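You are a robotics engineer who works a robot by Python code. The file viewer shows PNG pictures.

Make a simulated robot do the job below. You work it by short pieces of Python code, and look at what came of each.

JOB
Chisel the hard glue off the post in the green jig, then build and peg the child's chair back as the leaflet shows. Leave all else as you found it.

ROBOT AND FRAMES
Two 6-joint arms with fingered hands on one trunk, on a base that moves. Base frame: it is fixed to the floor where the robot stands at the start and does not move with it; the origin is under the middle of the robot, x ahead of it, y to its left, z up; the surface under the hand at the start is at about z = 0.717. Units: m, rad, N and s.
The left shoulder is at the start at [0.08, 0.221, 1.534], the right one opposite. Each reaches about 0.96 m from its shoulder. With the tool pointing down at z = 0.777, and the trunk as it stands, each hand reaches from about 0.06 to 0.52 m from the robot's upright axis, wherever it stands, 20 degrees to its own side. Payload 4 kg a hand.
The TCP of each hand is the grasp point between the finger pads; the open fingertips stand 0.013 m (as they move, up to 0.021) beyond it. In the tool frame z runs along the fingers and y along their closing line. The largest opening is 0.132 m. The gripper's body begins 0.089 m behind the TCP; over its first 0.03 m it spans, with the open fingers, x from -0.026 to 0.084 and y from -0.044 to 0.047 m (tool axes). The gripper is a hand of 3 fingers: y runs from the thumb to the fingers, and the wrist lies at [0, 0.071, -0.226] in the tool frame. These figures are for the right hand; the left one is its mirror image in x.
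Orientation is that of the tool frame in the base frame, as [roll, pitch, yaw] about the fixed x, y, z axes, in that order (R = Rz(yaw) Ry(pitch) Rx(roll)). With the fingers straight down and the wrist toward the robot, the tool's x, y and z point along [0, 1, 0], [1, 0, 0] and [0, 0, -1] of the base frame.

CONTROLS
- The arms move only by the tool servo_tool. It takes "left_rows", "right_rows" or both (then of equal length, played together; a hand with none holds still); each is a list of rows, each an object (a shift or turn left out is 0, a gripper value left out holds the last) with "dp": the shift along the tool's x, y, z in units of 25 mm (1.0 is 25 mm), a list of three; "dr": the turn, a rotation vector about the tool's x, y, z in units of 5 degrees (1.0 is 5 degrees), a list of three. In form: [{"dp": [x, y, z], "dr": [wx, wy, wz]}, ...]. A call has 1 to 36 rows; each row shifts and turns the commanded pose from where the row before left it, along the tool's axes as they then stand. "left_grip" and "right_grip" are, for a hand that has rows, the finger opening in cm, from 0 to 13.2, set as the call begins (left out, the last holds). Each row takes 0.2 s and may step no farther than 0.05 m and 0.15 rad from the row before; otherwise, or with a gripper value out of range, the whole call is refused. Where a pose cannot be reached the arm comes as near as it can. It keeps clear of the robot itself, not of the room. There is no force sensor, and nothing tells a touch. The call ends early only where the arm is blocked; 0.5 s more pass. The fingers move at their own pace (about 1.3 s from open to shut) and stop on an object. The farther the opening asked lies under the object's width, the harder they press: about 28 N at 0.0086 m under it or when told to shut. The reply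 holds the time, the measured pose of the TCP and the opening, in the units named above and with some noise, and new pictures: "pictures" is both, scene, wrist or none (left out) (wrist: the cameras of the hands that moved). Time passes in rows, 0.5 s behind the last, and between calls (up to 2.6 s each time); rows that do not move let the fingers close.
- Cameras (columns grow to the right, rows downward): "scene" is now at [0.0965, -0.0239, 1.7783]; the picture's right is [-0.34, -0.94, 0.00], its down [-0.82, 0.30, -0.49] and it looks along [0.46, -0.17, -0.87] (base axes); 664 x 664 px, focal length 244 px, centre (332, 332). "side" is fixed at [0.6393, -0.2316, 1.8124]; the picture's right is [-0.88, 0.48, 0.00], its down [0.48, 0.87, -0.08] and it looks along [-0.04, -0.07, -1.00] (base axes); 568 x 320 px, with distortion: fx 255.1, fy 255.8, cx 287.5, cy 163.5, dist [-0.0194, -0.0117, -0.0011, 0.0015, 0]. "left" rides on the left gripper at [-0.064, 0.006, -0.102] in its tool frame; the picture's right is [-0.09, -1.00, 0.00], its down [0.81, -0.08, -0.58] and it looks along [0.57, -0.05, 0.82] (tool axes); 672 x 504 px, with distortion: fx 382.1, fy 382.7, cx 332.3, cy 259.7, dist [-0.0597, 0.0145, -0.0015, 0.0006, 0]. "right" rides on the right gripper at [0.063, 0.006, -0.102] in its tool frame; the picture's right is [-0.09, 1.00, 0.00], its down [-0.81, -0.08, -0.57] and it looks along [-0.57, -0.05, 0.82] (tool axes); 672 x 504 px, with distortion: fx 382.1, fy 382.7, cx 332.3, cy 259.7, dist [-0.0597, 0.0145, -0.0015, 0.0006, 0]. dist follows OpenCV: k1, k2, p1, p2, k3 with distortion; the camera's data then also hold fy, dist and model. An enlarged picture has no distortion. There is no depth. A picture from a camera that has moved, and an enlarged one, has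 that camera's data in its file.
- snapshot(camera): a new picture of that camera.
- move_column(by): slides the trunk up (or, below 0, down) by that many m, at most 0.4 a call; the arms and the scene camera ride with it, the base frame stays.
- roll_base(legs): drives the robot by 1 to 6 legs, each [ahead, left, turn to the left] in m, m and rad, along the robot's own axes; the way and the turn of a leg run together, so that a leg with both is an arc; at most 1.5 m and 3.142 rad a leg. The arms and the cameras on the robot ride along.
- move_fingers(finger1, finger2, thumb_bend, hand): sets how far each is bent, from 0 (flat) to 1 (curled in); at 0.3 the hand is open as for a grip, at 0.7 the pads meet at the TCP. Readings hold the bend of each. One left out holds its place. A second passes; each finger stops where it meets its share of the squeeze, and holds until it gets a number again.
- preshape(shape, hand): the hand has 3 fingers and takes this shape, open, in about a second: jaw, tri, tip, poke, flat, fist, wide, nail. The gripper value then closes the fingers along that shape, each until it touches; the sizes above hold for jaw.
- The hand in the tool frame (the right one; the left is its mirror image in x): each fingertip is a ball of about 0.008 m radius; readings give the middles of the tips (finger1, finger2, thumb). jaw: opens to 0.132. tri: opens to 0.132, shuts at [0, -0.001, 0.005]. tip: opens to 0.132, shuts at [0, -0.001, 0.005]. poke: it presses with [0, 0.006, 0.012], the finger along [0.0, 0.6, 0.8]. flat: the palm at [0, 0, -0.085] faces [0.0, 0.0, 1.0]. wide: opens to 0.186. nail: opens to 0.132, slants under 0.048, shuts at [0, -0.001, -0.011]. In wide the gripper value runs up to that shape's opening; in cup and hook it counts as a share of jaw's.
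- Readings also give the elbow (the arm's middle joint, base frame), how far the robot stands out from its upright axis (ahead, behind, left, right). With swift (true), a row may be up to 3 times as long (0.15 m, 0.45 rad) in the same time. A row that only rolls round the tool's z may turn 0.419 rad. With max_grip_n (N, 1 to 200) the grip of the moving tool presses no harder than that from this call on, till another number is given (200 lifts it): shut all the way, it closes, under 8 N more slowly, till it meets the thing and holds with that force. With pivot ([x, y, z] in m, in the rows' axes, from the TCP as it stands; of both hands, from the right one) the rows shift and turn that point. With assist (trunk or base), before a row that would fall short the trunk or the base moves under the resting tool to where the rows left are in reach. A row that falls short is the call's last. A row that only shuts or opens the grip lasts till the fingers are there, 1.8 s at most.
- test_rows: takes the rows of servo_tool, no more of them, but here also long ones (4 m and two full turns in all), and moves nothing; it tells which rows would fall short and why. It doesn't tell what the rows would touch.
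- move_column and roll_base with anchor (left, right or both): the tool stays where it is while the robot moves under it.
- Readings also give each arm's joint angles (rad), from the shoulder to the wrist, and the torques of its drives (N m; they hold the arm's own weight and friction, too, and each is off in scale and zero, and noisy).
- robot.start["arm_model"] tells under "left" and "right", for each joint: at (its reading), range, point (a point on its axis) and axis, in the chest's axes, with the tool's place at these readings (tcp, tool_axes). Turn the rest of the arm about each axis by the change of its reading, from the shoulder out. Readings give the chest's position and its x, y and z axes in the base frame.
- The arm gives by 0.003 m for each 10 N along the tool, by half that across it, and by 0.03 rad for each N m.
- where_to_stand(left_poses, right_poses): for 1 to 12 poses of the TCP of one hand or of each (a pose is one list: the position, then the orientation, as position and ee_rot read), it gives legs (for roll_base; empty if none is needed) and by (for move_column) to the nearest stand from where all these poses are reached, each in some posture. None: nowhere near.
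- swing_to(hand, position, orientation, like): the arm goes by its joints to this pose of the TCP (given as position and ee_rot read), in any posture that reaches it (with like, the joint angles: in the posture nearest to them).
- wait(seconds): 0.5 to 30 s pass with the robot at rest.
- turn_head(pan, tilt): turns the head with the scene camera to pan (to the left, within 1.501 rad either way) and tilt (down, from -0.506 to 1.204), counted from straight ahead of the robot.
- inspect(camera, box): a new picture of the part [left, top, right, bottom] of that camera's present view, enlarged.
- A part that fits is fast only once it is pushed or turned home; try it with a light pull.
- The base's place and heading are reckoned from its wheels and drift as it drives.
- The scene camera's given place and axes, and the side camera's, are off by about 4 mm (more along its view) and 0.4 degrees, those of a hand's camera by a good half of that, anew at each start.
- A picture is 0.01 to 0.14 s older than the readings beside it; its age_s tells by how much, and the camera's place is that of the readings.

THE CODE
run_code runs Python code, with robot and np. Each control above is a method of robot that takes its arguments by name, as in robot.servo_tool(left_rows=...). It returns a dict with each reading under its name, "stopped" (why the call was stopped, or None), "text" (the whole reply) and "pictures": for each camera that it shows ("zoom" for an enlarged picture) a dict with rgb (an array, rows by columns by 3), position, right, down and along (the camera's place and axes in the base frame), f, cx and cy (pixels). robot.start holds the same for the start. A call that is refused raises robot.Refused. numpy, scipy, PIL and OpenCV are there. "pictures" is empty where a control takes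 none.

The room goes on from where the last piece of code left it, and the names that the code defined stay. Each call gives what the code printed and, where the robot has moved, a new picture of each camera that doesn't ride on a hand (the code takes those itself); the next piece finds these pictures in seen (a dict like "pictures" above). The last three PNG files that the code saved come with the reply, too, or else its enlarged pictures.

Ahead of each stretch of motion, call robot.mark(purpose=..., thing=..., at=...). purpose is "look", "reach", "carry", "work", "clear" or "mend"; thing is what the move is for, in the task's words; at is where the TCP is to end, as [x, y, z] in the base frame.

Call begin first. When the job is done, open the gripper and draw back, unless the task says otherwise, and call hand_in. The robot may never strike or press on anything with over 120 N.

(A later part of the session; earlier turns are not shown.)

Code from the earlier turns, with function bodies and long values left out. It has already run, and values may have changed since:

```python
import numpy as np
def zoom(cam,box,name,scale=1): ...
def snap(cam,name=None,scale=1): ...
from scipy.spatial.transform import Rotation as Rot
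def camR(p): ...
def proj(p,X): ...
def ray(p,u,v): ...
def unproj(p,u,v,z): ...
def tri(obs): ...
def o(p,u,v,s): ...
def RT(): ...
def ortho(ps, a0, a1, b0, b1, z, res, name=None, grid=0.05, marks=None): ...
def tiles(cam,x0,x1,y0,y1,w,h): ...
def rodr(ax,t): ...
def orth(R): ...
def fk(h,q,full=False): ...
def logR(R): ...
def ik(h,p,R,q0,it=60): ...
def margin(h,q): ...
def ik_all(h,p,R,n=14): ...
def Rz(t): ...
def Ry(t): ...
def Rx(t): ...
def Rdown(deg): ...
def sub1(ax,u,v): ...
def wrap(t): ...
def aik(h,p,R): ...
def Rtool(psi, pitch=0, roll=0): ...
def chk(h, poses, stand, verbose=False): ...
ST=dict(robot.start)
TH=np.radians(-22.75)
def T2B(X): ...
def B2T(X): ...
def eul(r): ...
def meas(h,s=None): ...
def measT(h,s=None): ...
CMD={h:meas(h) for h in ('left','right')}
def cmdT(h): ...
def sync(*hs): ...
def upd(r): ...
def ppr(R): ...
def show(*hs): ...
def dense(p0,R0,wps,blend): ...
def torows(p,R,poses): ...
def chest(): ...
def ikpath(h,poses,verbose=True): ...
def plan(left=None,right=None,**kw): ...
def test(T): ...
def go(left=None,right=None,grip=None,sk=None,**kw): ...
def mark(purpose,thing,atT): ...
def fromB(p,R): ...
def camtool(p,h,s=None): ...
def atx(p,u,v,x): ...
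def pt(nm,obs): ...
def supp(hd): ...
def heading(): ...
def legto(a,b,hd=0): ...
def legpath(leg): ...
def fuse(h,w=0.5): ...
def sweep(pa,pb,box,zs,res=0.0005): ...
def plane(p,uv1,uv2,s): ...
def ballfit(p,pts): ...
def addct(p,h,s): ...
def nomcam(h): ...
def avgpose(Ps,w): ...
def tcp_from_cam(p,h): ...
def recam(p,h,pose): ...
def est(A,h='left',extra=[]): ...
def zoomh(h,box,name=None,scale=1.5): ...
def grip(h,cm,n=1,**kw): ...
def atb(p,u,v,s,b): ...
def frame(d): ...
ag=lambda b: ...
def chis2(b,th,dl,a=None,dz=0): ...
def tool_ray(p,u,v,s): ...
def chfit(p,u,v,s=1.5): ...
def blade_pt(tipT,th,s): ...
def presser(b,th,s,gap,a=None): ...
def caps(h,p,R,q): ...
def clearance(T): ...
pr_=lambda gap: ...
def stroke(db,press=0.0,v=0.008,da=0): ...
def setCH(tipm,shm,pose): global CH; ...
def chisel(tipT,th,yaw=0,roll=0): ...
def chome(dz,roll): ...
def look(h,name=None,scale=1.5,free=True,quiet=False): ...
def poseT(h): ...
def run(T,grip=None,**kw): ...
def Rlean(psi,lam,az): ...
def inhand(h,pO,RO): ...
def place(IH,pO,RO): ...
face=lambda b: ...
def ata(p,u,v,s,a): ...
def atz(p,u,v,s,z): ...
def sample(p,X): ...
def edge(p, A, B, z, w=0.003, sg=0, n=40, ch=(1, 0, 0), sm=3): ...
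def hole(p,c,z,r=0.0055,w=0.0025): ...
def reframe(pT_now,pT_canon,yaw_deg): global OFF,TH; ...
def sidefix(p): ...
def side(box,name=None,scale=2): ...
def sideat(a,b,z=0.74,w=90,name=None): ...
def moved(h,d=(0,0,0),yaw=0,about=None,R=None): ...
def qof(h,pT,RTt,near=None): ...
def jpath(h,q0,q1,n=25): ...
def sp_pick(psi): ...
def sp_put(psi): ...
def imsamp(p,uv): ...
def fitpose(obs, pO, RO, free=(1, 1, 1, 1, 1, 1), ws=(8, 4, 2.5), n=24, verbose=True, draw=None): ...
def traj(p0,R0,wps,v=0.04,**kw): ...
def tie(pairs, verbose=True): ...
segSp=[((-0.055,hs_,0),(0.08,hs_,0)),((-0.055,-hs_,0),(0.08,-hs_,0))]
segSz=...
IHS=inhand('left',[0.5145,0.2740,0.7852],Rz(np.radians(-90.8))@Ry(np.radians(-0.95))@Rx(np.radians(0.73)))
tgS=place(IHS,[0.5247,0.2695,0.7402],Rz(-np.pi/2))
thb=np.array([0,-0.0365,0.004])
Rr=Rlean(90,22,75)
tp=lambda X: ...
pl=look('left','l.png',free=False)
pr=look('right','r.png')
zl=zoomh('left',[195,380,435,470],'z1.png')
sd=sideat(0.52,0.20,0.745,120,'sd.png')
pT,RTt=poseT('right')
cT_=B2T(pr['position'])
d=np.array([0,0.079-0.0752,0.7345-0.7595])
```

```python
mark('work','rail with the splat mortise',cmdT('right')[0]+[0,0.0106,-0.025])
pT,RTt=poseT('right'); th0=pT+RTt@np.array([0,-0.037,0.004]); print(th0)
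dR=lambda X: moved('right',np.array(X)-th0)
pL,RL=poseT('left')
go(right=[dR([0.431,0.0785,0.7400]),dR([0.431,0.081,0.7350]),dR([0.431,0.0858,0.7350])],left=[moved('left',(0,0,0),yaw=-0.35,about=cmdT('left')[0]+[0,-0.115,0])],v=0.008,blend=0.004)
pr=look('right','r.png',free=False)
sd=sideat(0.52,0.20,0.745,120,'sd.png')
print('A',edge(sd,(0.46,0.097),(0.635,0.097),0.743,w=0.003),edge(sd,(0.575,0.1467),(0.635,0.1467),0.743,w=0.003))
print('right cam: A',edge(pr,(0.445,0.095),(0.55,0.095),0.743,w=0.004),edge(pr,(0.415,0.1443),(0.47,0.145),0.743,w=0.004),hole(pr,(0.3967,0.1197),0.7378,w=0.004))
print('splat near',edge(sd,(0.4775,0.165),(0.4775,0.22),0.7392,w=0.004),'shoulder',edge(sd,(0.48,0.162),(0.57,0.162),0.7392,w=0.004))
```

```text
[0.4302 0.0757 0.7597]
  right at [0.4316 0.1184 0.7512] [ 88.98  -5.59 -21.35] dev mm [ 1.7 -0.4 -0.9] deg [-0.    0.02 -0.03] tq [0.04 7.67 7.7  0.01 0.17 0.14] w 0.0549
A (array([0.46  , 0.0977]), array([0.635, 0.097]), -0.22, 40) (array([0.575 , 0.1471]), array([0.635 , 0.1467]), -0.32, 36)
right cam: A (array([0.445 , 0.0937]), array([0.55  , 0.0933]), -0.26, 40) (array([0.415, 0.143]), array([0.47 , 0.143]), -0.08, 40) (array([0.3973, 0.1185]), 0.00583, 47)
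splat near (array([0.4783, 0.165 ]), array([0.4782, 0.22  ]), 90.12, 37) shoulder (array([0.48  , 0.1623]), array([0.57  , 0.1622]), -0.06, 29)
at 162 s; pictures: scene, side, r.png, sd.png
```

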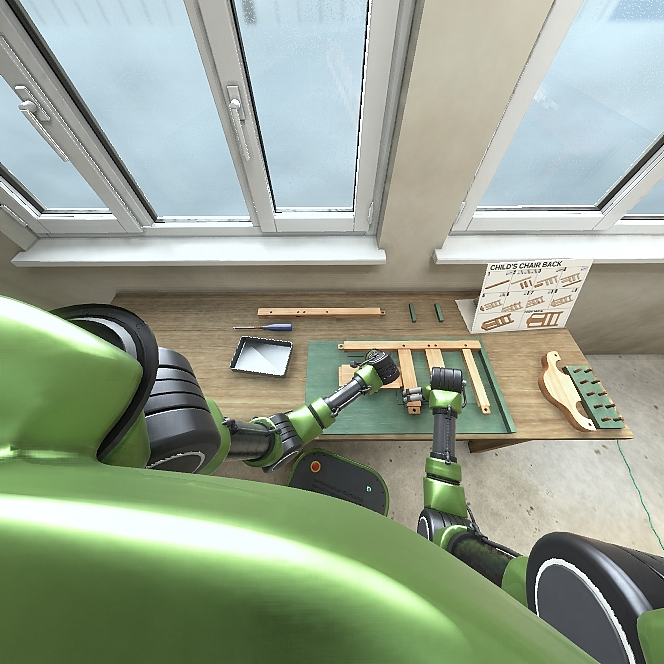

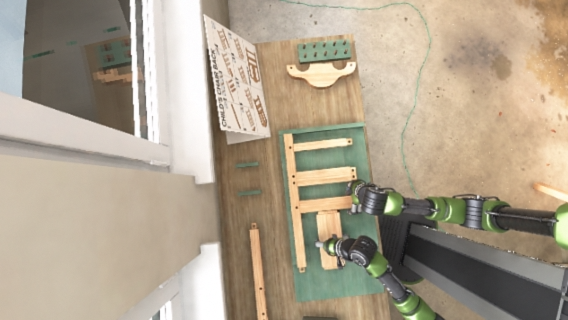

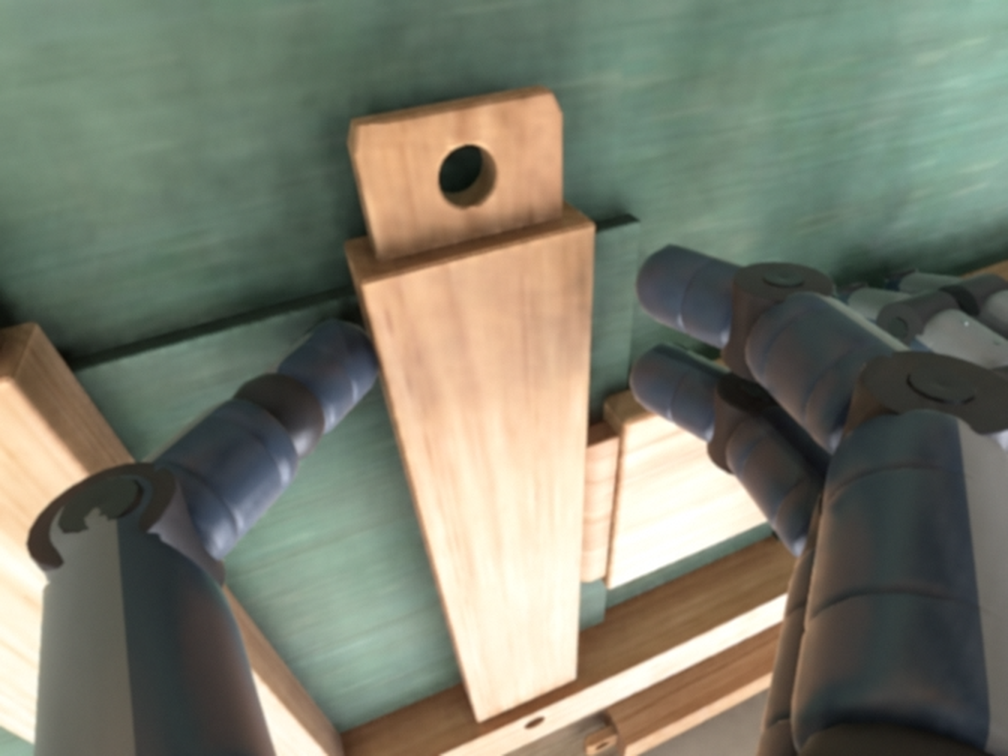

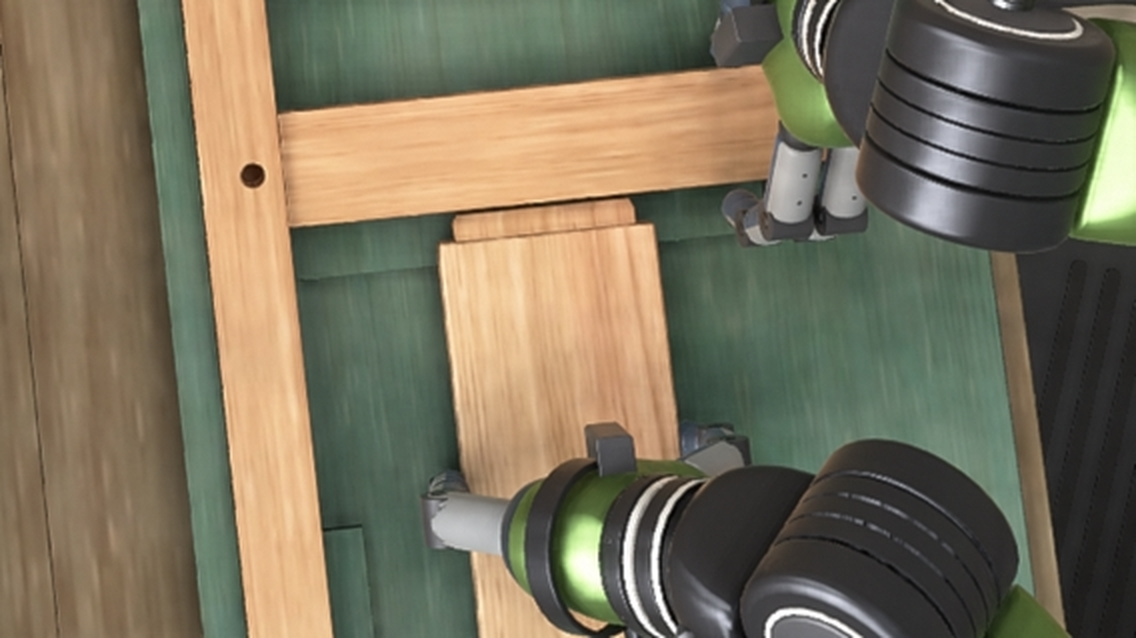

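```python
mark('work','splat',cmdT('left')[0]+[-0.001,-0.0175,0])
go(left=[moved('left',(-0.001,-0.002,0)),moved('left',(-0.001,-0.0175,0))],v=0.004,blend=0.001)
pl=look('left','l.png',free=False); zl=zoomh('left',[195,380,435,470],'z1.png')
sd=sideat(0.52,0.20,0.745,120,'sd.png')
print('A',edge(sd,(0.46,0.097),(0.635,0.097),0.743,w=0.003),edge(sd,(0.578,0.1467),(0.635,0.1467),0.743,w=0.003))
print('splat near',edge(sd,(0.4775,0.152),(0.4775,0.21),0.7392,w=0.004))
```

```text
left at [0.5241 0.2514 0.7365] [-179.63   -1.4    -0.57] dev mm [ 0.9  0.6 -1.5] deg [ 0.63 -0.12  0.11] tq [-2.71 11.2  10.75  0.21  0.89  0.86] w 0.0901
A (array([0.46  , 0.0968]), array([0.635 , 0.0968]), -0.0, 32) (array([0.578 , 0.1467]), array([0.635 , 0.1466]), -0.1, 32)
splat near (array([0.4773, 0.152 ]), array([0.4772, 0.21  ]), 90.07, 35)
at 164 s; pictures: scene, side, l.png, z1.png, sd.png
```

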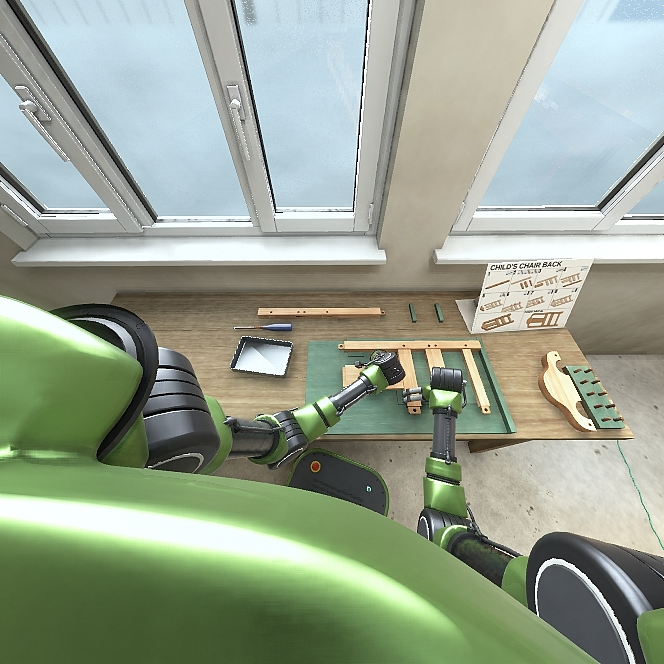

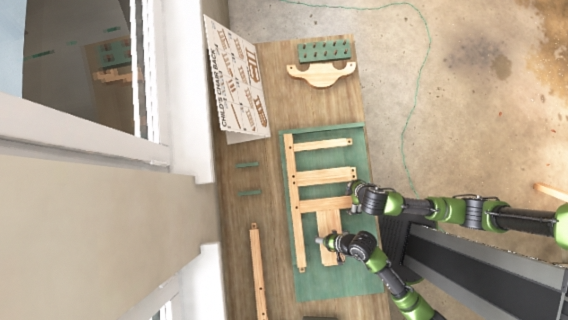

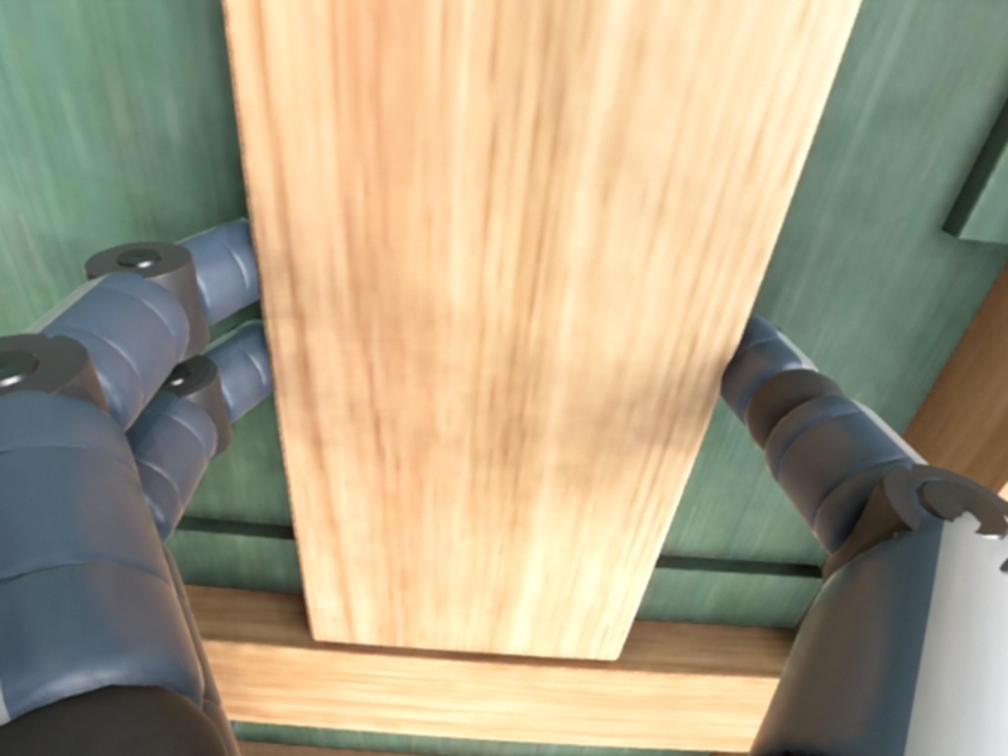

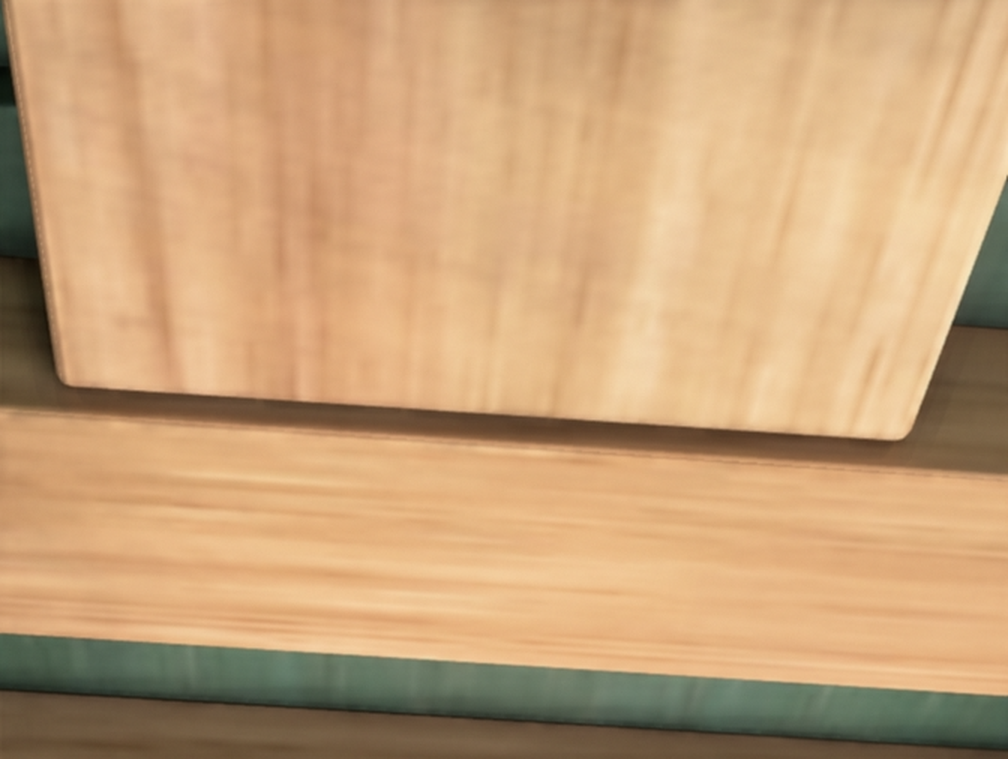

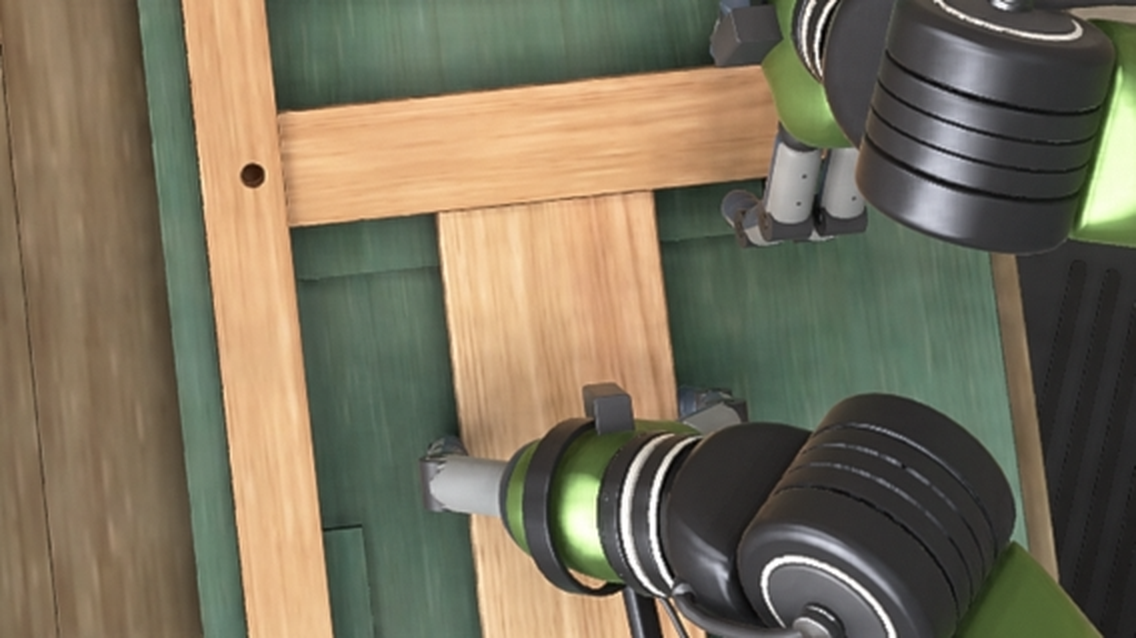

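```python
s4=sideat(0.838,0.36,0.737,150,'sd.png')
print('post2 holes',hole(s4,(0.8335,0.435),0.737,w=0.004),hole(s4,(0.838,0.183),0.727,w=0.004))
print(edge(s4,(0.8205,0.21),(0.8205,0.52),0.737,w=0.003),edge(s4,(0.8565,0.21),(0.8565,0.52),0.737,w=0.003))
zc=zoom('scene',[250,295,395,335],'z1.png',1.5)
cT=B2T(ST['chest position']); hd=np.degrees(heading()-TH); Sn=(cT[0],cT[1],hd,cT[2]); print(Sn)
def wp(a,b,z,psi,roll=0,pitch=0): return (np.array([a,b,z]),Rtool(psi,pitch,roll))
def trypath(h,start,W,**kw):
    P=traj(T2B(start[0]),RT()@start[1],[(T2B(p),RT()@R) for p,R in W],**kw)
    return chk(h,[(B2T(p),RT().T@R) for p,R in P],Sn,True),P
for rl in (0,25,-25):
    print(rl,[round(chk('left',[wp(a,b,0.80,psi,rl)],Sn)[0],2) for a,b,psi in ((0.70,0.44,-150),(0.62,0.38,-120),(0.60,0.30,-90),(0.56,0.22,-65),(0.52,0.17,-45),(0.45,0.12,-22),(0.365,0.072,0))])
```

```text
post2 holes (array([0.8338, 0.4342]), 0.00529, 46) (array([0.8387, 0.1829]), 0.00405, 36)
(array([0.8205, 0.21  ]), array([0.8208, 0.52  ]), 89.95, 31) (array([0.8567, 0.21  ]), array([0.8569, 0.52  ]), 89.95, 28)
(np.float64(0.06853235761143633), np.float64(0.41756857915492046), np.float64(-19.954738455473976), np.float64(1.3566))
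0 [np.float64(0.66), np.float64(0.21), np.float64(-0.11), np.float64(-0.23), np.float64(-0.2), np.float64(-0.08), np.float64(0.17)]
25 [np.float64(0.8), np.float64(0.15), np.float64(-0.15), -1, -1, -1, np.float64(-0.22)]
-25 [np.float64(0.5), np.float64(0.25), np.float64(0.09), np.float64(-0.0), np.float64(0.0), np.float64(0.1), np.float64(0.28)]
at 164 s; pictures: sd.png, z1.png
```

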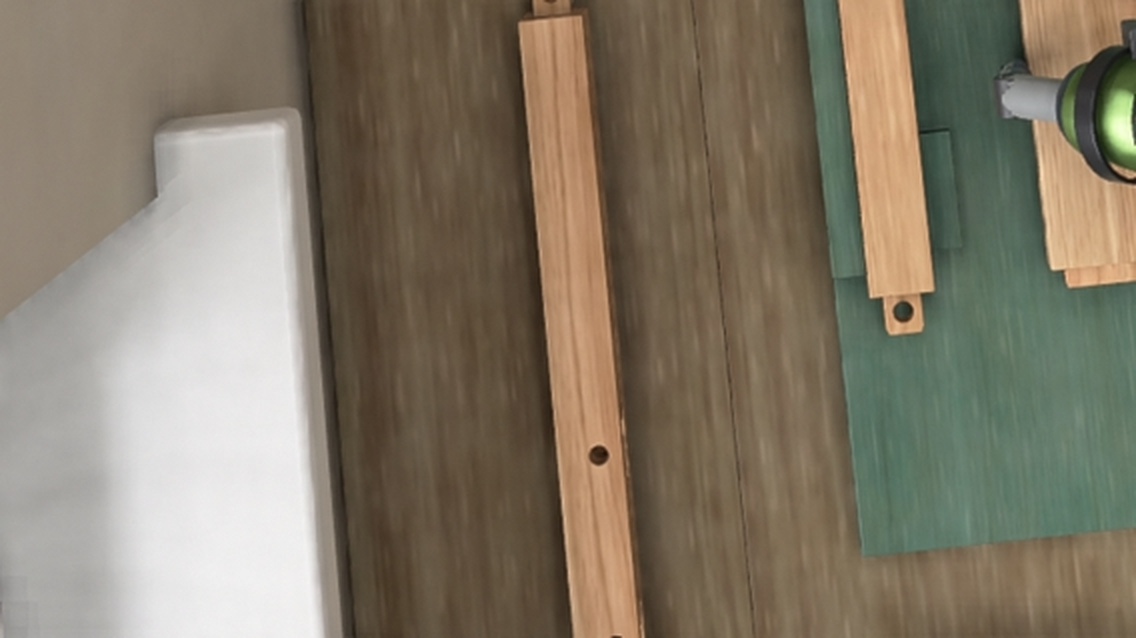

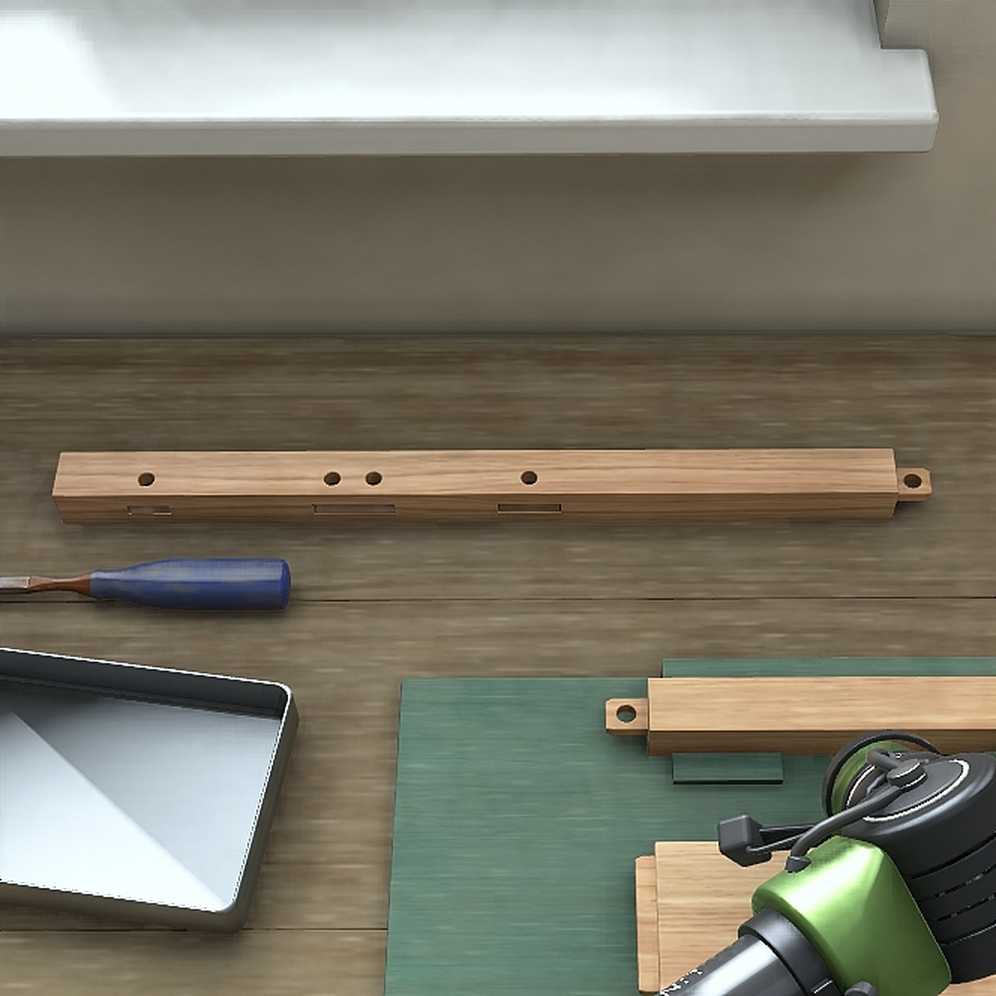

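```python
pL,RL=cmdT('left'); pR,RR=cmdT('right')
mark('clear','splat',pL+[0,0,0.04])
T=plan(left=[(pL+[0,0.002,0.04],RL)],right=[(pR+[0,-0.007,0.004],RR),(pR+[0,-0.012,0.045],RR)],v=0.02,blend=0.006)
for h in T: T[h]=[CMD[h]]+list(T[h])
run(T,grip={'left':10.8})
mark('reach','second post',[0.8387,0.4842,0.730])
T=plan(left=[([0.62,0.34,0.80],Rtool(180)),([0.80,0.47,0.795],Rtool(180)),([0.8385,0.4842,0.772],Rtool(180))],right=[([0.42,-0.03,0.86],Rlean(88,10,75)),([0.34,-0.30,0.90],Rtool(65))]); test(T); print(clearance(T).min())
run(T,grip={'left':5.0})
pl=look('left','l.png')
print(edge(pl,(0.8205,0.30),(0.8205,0.53),0.737,w=0.004),edge(pl,(0.8565,0.30),(0.8565,0.53),0.737,w=0.004),hole(pl,(0.8338,0.4342),0.737,w=0.004),hole(pl,(0.8338,0.536),0.737,w=0.004))
sd=sideat(0.50,0.06,0.745,130,'sd.png')
for b in (0.1223,0.0206,-0.0065): print(hole(sd,(0.3983,b),0.737))
```

```text
left 13 rows; margins [1.28 1.25 0.89 2.3  0.67 0.14] elbow min 0.99 jump 0.15 end [ 0.14  0.53  0.99 -0.18 -0.84 -2.87]
   right 13 rows; margins [1.27 1.1  0.63 2.27 0.3  0.78] elbow min 1.54 jump 0.07 end [ 0.59  0.42  1.54 -0.6  -1.58 -2.2 ]
  test: every row is in reach
left fingertips at the last pose, as now bent (base frame): [[0.911, 0.146, 0.767], [0.901, 0.124, 0.767], [1.02, 0.085, 0.768]]
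right fingertips at the last pose, as now bent (base frame): [[0.21, -0.373, 0.893], [0.226, -0.391, 0.893], [0.165, -0.428, 0.894]]
0.089
  left at [0.8381 0.4818 0.7709] [-179.78   -0.39   -0.12] dev mm [-0.4 -2.4 -1.1] deg [0.39 0.13 0.22] tq [-0.89 13.68 10.32 -0.29  0.44  0.2 ] w 0.0507
(array([0.8183, 0.3   ]), array([0.8183, 0.53  ]), 90.01, 40) (array([0.8541, 0.3   ]), array([0.8538, 0.53  ]), 90.07, 40) (array([0.8312, 0.4347]), 0.00529, 48) (array([0.8312, 0.535 ]), 0.00537, 48)
(array([0.3982, 0.1236]), 0.00574, 37)
(array([0.3984, 0.0203]), 0.00586, 38)
(array([ 0.3984, -0.0068]), 0.00569, 44)
at 170 s; pictures: scene, side, l.png, sd.png
```

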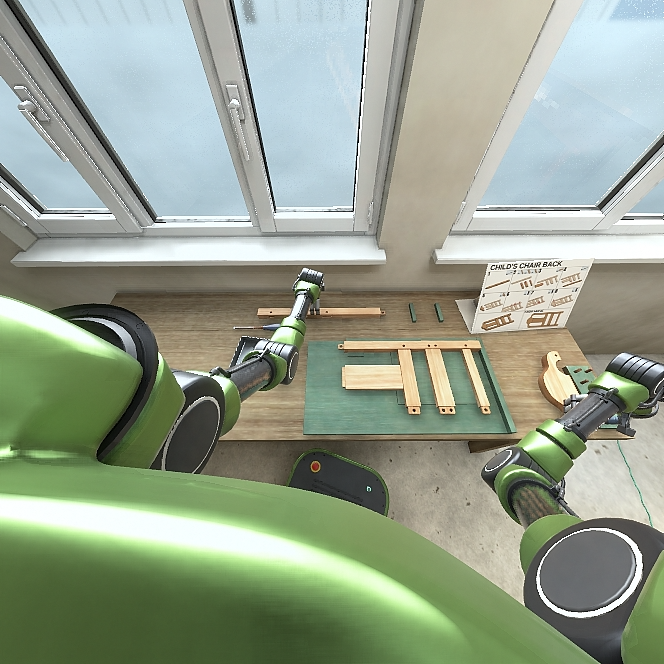

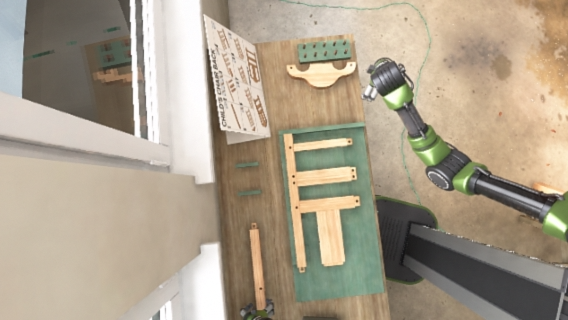

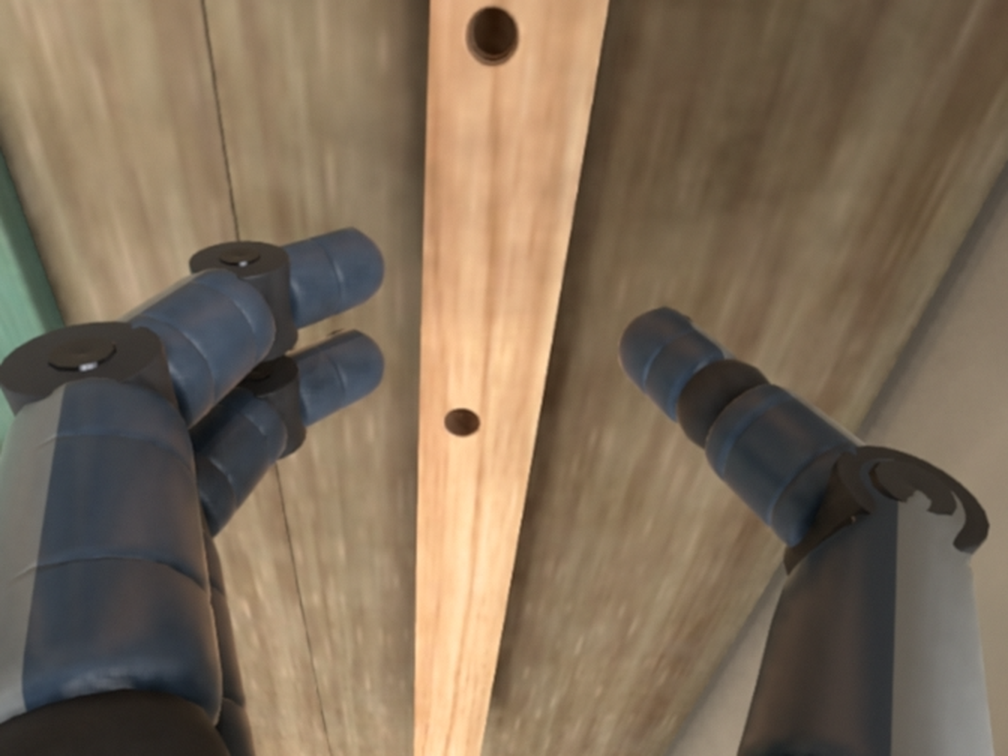

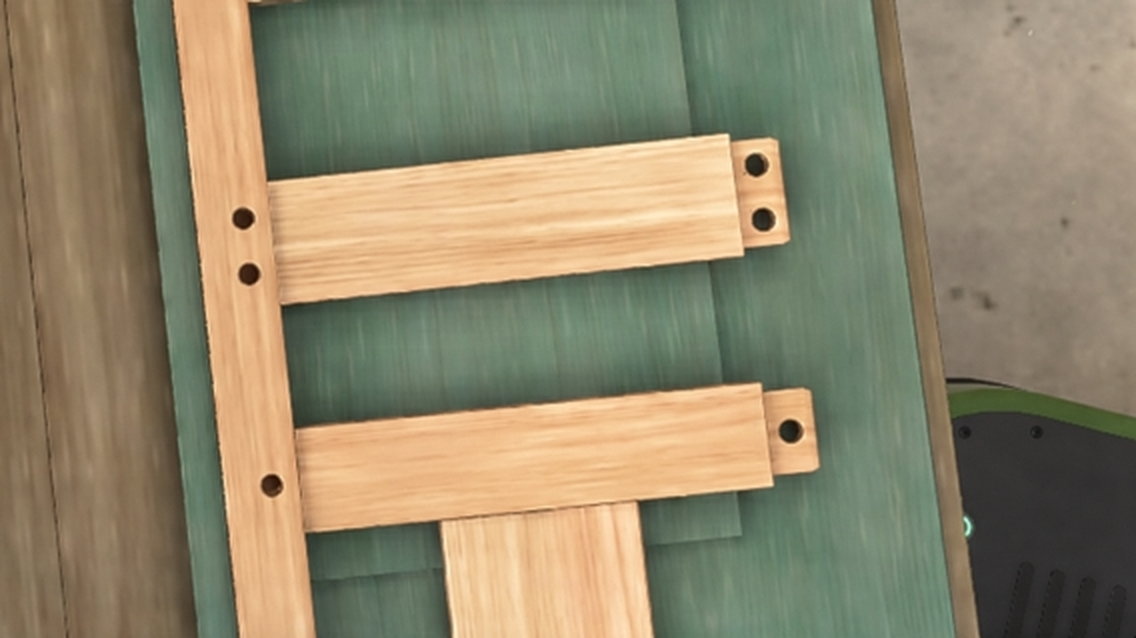

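```python
go(left=[([0.8362,0.4836,0.7295],Rtool(180.03))],v=0.018)
pl=look('left','l0.png')
print(edge(pl,(0.8183,0.36),(0.8183,0.53),0.736,w=0.003),edge(pl,(0.854,0.36),(0.854,0.53),0.736,w=0.003),hole(pl,(0.8312,0.434),0.736,w=0.004))
pT,_=poseT('left'); h_=hole(pl,(0.8312,0.434),0.736,w=0.004)[0]; print('grip from hole A',pT[1]-h_[1],'lateral',pT[0]-h_[0]-0.0048)
```

```text
left at [0.8371 0.4837 0.7292] [-179.73    0.05   -0.14] dev mm [ 0.9  0.1 -0.3] deg [-0.05  0.14  0.24] tq [-0.88 14.43  9.75 -0.19  0.41  0.14] w 0.0507
(array([0.818, 0.36 ]), array([0.8179, 0.53  ]), 90.02, 40) (array([0.8541, 0.36  ]), array([0.854, 0.53 ]), 90.05, 40) (array([0.831 , 0.4323]), 0.00534, 48)
grip from hole A 0.05135212921708815 lateral 0.0009781922137546408
at 171 s; pictures: scene, side, l0.png
```

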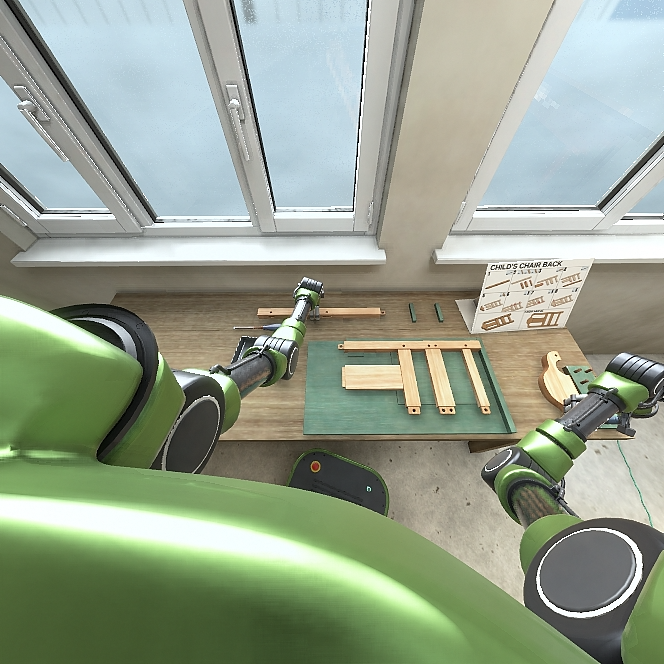

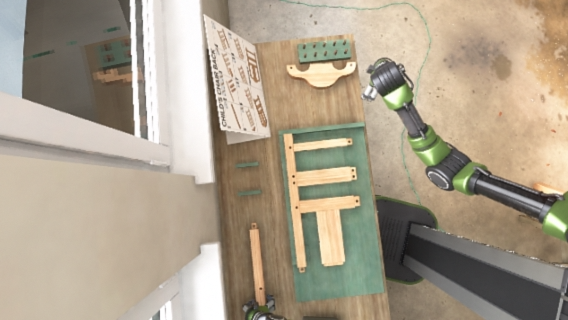

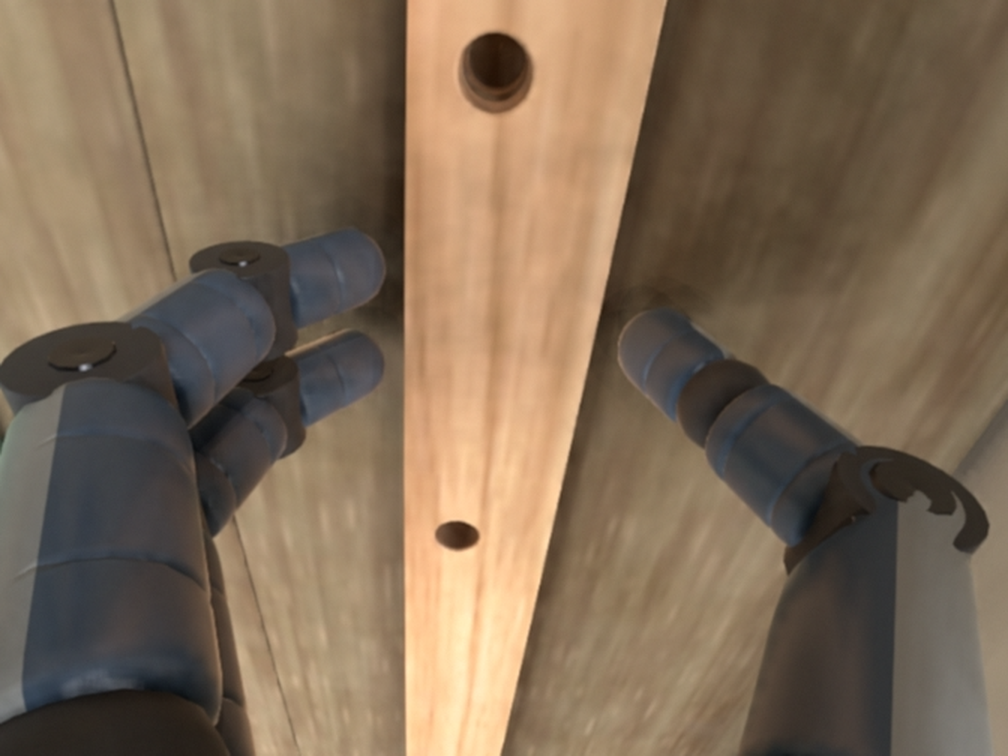

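```python
grip('left',2.3,n=2)
pl0=look('left','l0.png',free=False); print(ST['left_fingertips'])
# post 2 frame: origin on the top face at the grip, x toward the tenon end, y toward the outer face (thumb), z up
segP=[((-0.055,0.018,0),(0.15,0.018,0)),((-0.055,-0.018,0),(0.15,-0.018,0))]
def ring(cx,cy,r=0.0054,n=8):
    th=np.linspace(0,2*np.pi,n+1); P=[(cx+r*np.cos(t),cy+r*np.sin(t),0) for t in th]; out=[]
    k=1/np.cos(np.pi/n)**0.67
    P=[(cx+r*k*np.cos(t),cy+r*k*np.sin(t),0) for t in th]
    return [(P[i],P[i+1]) for i in range(n)]
segPH=ring(0.0513,-0.0048)+ring(-0.0503,-0.0048)
P2,R2=fitpose([(pl0,segP+segPH)],[0.836,0.4836,0.736],Rz(-np.pi/2),n=8,verbose=False); print(P2,Rot.from_matrix(R2).as_euler('xyz',degrees=True))
IH2=inhand('left',P2,R2)
mark('carry','second post',[0.365,0.071,0.7415])
go(left=[moved('left',(0,0,0.035))],v=0.012)
pl=look('left','l.png'); pT,RTt=poseT('left')
P2,R2=fitpose([(pl,segP+segPH)],pT+RTt@IH2[0],RTt@IH2[1],n=8,ws=(14,8,4,2.5),verbose=False,draw=['l.png']); print(P2,Rot.from_matrix(R2).as_euler('xyz',degrees=True))
zc=zoom('scene',[250,280,395,335],'z1.png',1.5)
```

```text
left at [0.837  0.4837 0.7287] [-179.74    0.05   -0.23] dev mm [ 0.2  0.  -0.6] deg [-0.02  0.14  0.08] tq [ 1.01 16.03 12.23 -0.18  0.5   0.06] w 0.035
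[[-0.0123, 0.0242, 0.0039], [0.0116, 0.0243, 0.0047], [0.0009, -0.0225, 0.0023]]
[0.8364 0.4836 0.7365] [  2.312    0.2518 -89.9931]
  left at [0.8371 0.4843 0.7652] [-179.69   -0.05   -0.13] dev mm [0.3 0.6 0.9] deg [0.08 0.04 0.13] tq [-0.94 16.06 11.62 -0.16  0.55  0.28] w 0.0345
[0.8364 0.4831 0.7722] [  2.8912   4.1177 -89.8891]
at 175 s; pictures: scene, side, l0.png, l.png, z1.png
```

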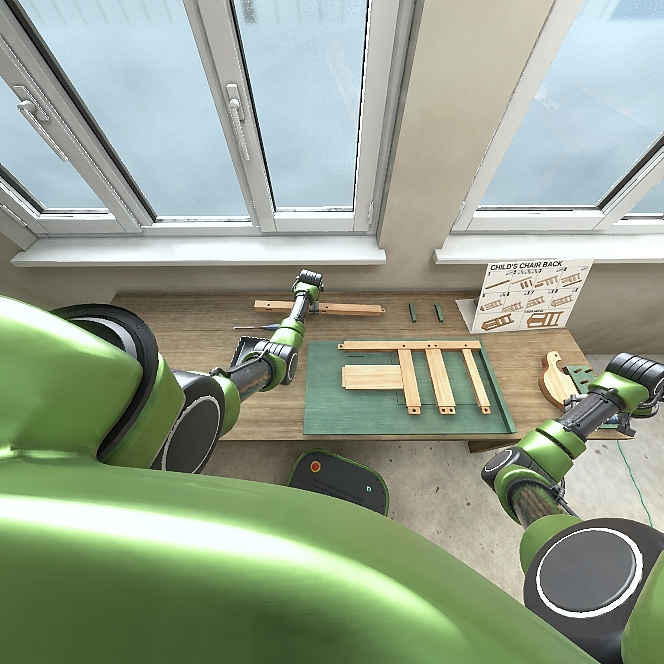

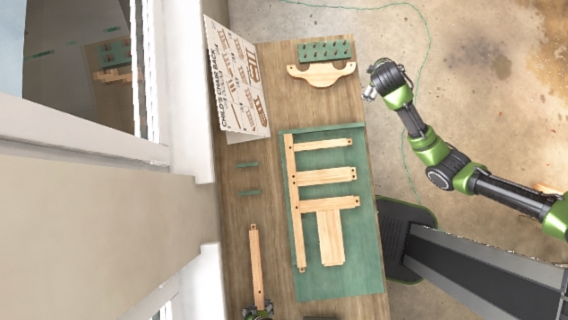

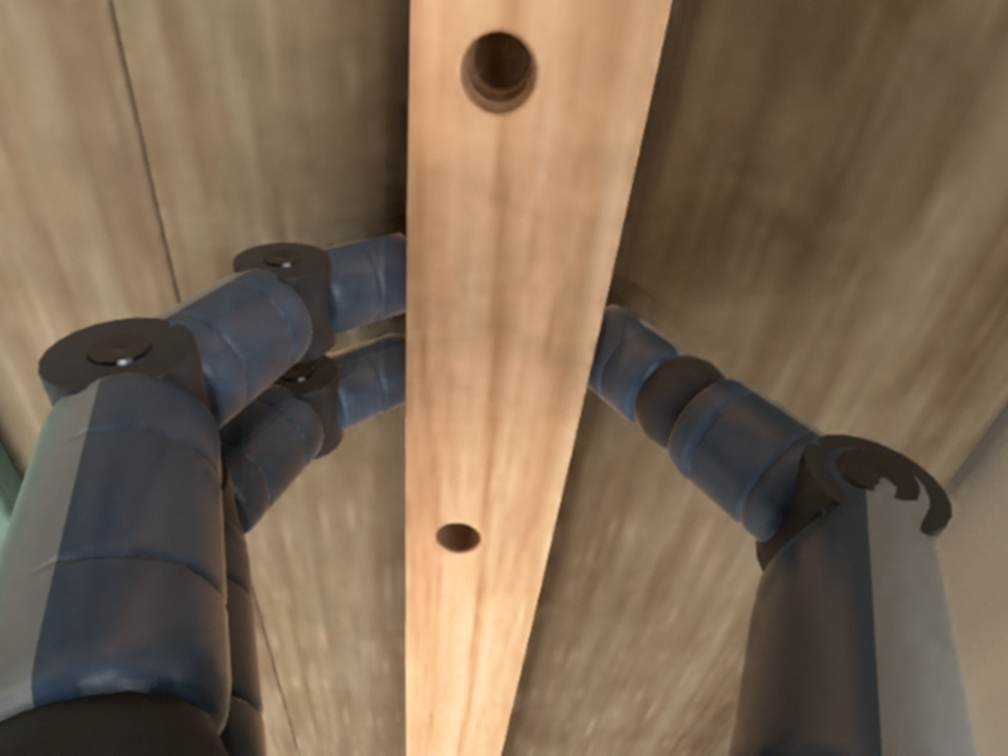

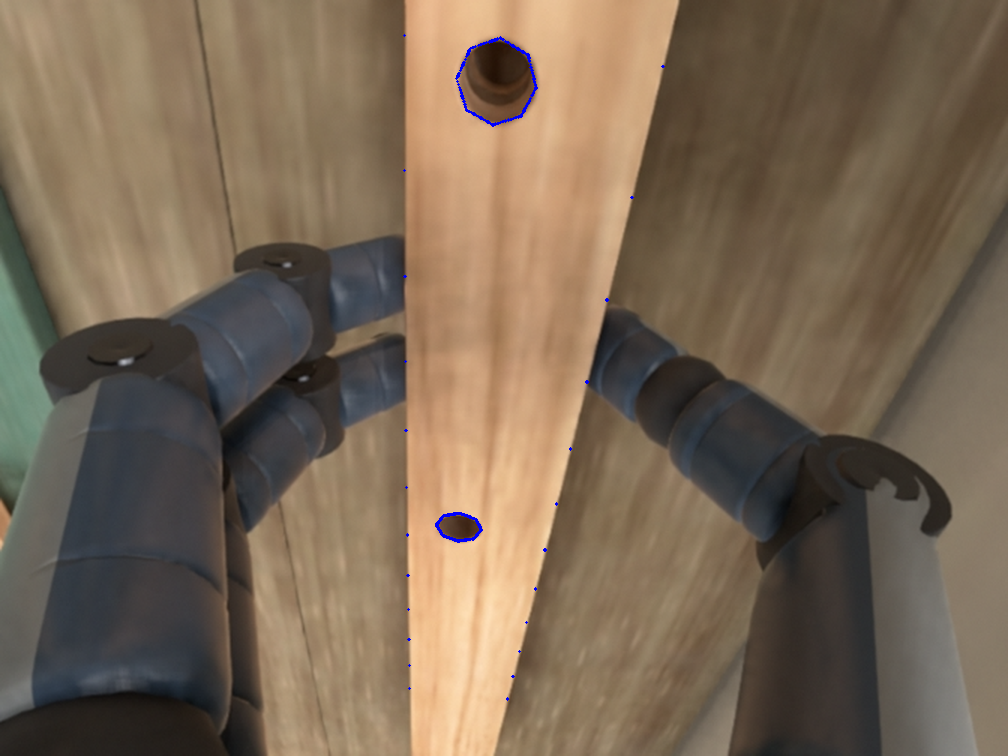

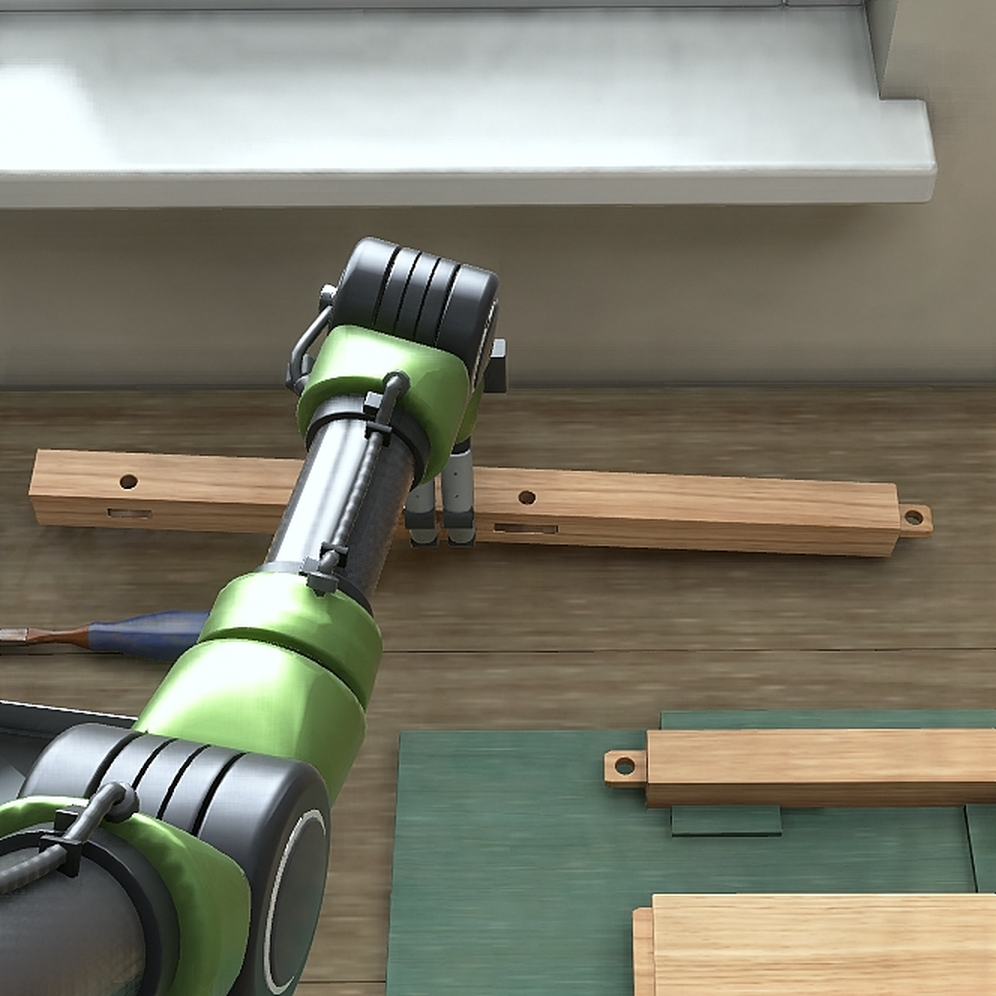

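```python
pl=look('left'); pT,RTt=poseT('left')
P2,R2=fitpose([(pl,segP+segPH)],P2,R2,n=8,ws=(6,4,2.5),verbose=False); print(P2,Rot.from_matrix(R2).as_euler('xyz',degrees=True))
IH2=inhand('left',P2,R2)
def pw(a,b,z,u,roll=0,pitch=0):  # pose of the post: top face at the grip, u = direction of the tenon end
    return place(IH2,[a,b,z],Rz(np.radians(u))@Ry(np.radians(pitch))@Rx(np.radians(roll)))
print(ppr(pw(0.365,0.071,0.749,90)[1]),ppr(pw(0.365,0.071,0.749,90,-30)[1]))
cT=B2T(ST['chest position']); hd=np.degrees(heading()-TH); Sn=(cT[0],cT[1],hd,cT[2])
W=[pw(0.82,0.48,0.805,-90),pw(0.69,0.43,0.815,-60,-3),pw(0.61,0.36,0.82,-28,-18),pw(0.57,0.27,0.82,2,-34),pw(0.53,0.20,0.82,28,-38),pw(0.47,0.135,0.82,52,-32),pw(0.41,0.09,0.81,74,-16),pw(0.365,0.075,0.785,90,0)]
T=plan(left=W,v=0.035,w=0.11,acc=0.25); test(T)
corn=np.array([[x,y,z] for x in(-0.257,0.291) for y in(-.018,.018) for z in(0,-.032)]+[[0.316,0,-0.016]])
for i,(p,R) in enumerate(T['left']):
    pT_,R_=B2T(p),RT().T@R; C=pT_+(IH2[0]+corn@IH2[1].T)@R_.T
    q=chk('left',[(pT_,R_)],Sn)
    if i%2==0: print(i,np.round(ppr(R_)),'m %.2f'%q[0],'zmin %.3f'%C[:,2].min(),'tenon',np.round(C[-1],3),'foot',np.round(C[:4].mean(0),3))
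```

```text
left at [0.8371 0.4843 0.7652] [-179.69   -0.05   -0.13] dev mm [0.1 0.3 0.3] deg [0.03 0.01 0.05] tq [-0.94 16.06 11.62 -0.16  0.55  0.28] w 0.0345
[0.8365 0.4833 0.7725] [  2.9061   4.1331 -89.8656]
[ 0.3646  4.0824 -3.045 ] [  2.3591   3.3525 -33.1011]
   left 36 rows; margins [0.99 1.24 0.84 2.27 0.07 0.11] elbow min 0.93 jump 0.18 end [-0.86  0.58  0.93  0.59 -1.79  1.28]
  test: every row is in reach
left fingertips at the last pose, as now bent (base frame): [[0.38, -0.088, 0.774], [0.39, -0.066, 0.774], [0.342, -0.058, 0.774]]
0 [-180.    1.   -1.] m 0.13 zmin 0.731 tenon [0.834 0.168 0.747] foot [0.833 0.74  0.778]
2 [-176.    4.   -3.] m 0.19 zmin 0.774 tenon [0.824 0.159 0.791] foot [0.788 0.73  0.79 ]
4 [-164.    4.   -5.] m 0.49 zmin 0.777 tenon [0.837 0.149 0.795] foot [0.68  0.7   0.793]
6 [-151.    4.   -6.] m 0.65 zmin 0.780 tenon [0.848 0.154 0.799] foot [0.577 0.658 0.797]
8 [-139.    5.  -11.] m 0.49 zmin 0.778 tenon [0.866 0.164 0.806] foot [0.499 0.604 0.797]
10 [-128.    5.  -16.] m 0.35 zmin 0.779 tenon [0.881 0.183 0.808] foot [0.435 0.542 0.799]
12 [-116.    4.  -21.] m 0.23 zmin 0.782 tenon [0.889 0.207 0.807] foot [0.381 0.472 0.803]
14 [-105.    5.  -27.] m 0.18 zmin 0.779 tenon [0.896 0.229 0.811] foot [0.347 0.393 0.801]
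16 [-93.   4. -33.] m 0.18 zmin 0.780 tenon [0.894 0.254 0.811] foot [0.324 0.31  0.803]
18 [-81.   3. -38.] m 0.19 zmin 0.783 tenon [0.879 0.284 0.808] foot [0.309 0.223 0.806]
20 [-69.   3. -40.] m 0.21 zmin 0.783 tenon [0.848 0.316 0.808] foot [0.304 0.137 0.806]
22 [-57.   3. -40.] m 0.20 zmin 0.783 tenon [0.799 0.346 0.807] foot [0.306 0.054 0.808]
24 [-45.   3. -37.] m 0.15 zmin 0.782 tenon [0.731 0.368 0.805] foot [ 0.31  -0.021  0.808]
26 [-33.   3. -33.] m 0.10 zmin 0.780 tenon [0.654 0.383 0.802] foot [ 0.32  -0.083  0.807]
28 [-24.   3. -26.] m 0.07 zmin 0.774 tenon [0.577 0.392 0.795] foot [ 0.331 -0.126  0.803]
30 [-14.   3. -18.] m 0.09 zmin 0.770 tenon [0.497 0.394 0.79 ] foot [ 0.344 -0.158  0.794]
32 [ -6.   3. -10.] m 0.16 zmin 0.759 tenon [0.422 0.395 0.776] foot [ 0.356 -0.175  0.782]
34 [-1.  4. -4.] m 0.21 zmin 0.754 tenon [0.374 0.392 0.77 ] foot [ 0.363 -0.181  0.771]
at 175 s; pictures: scene, side
```

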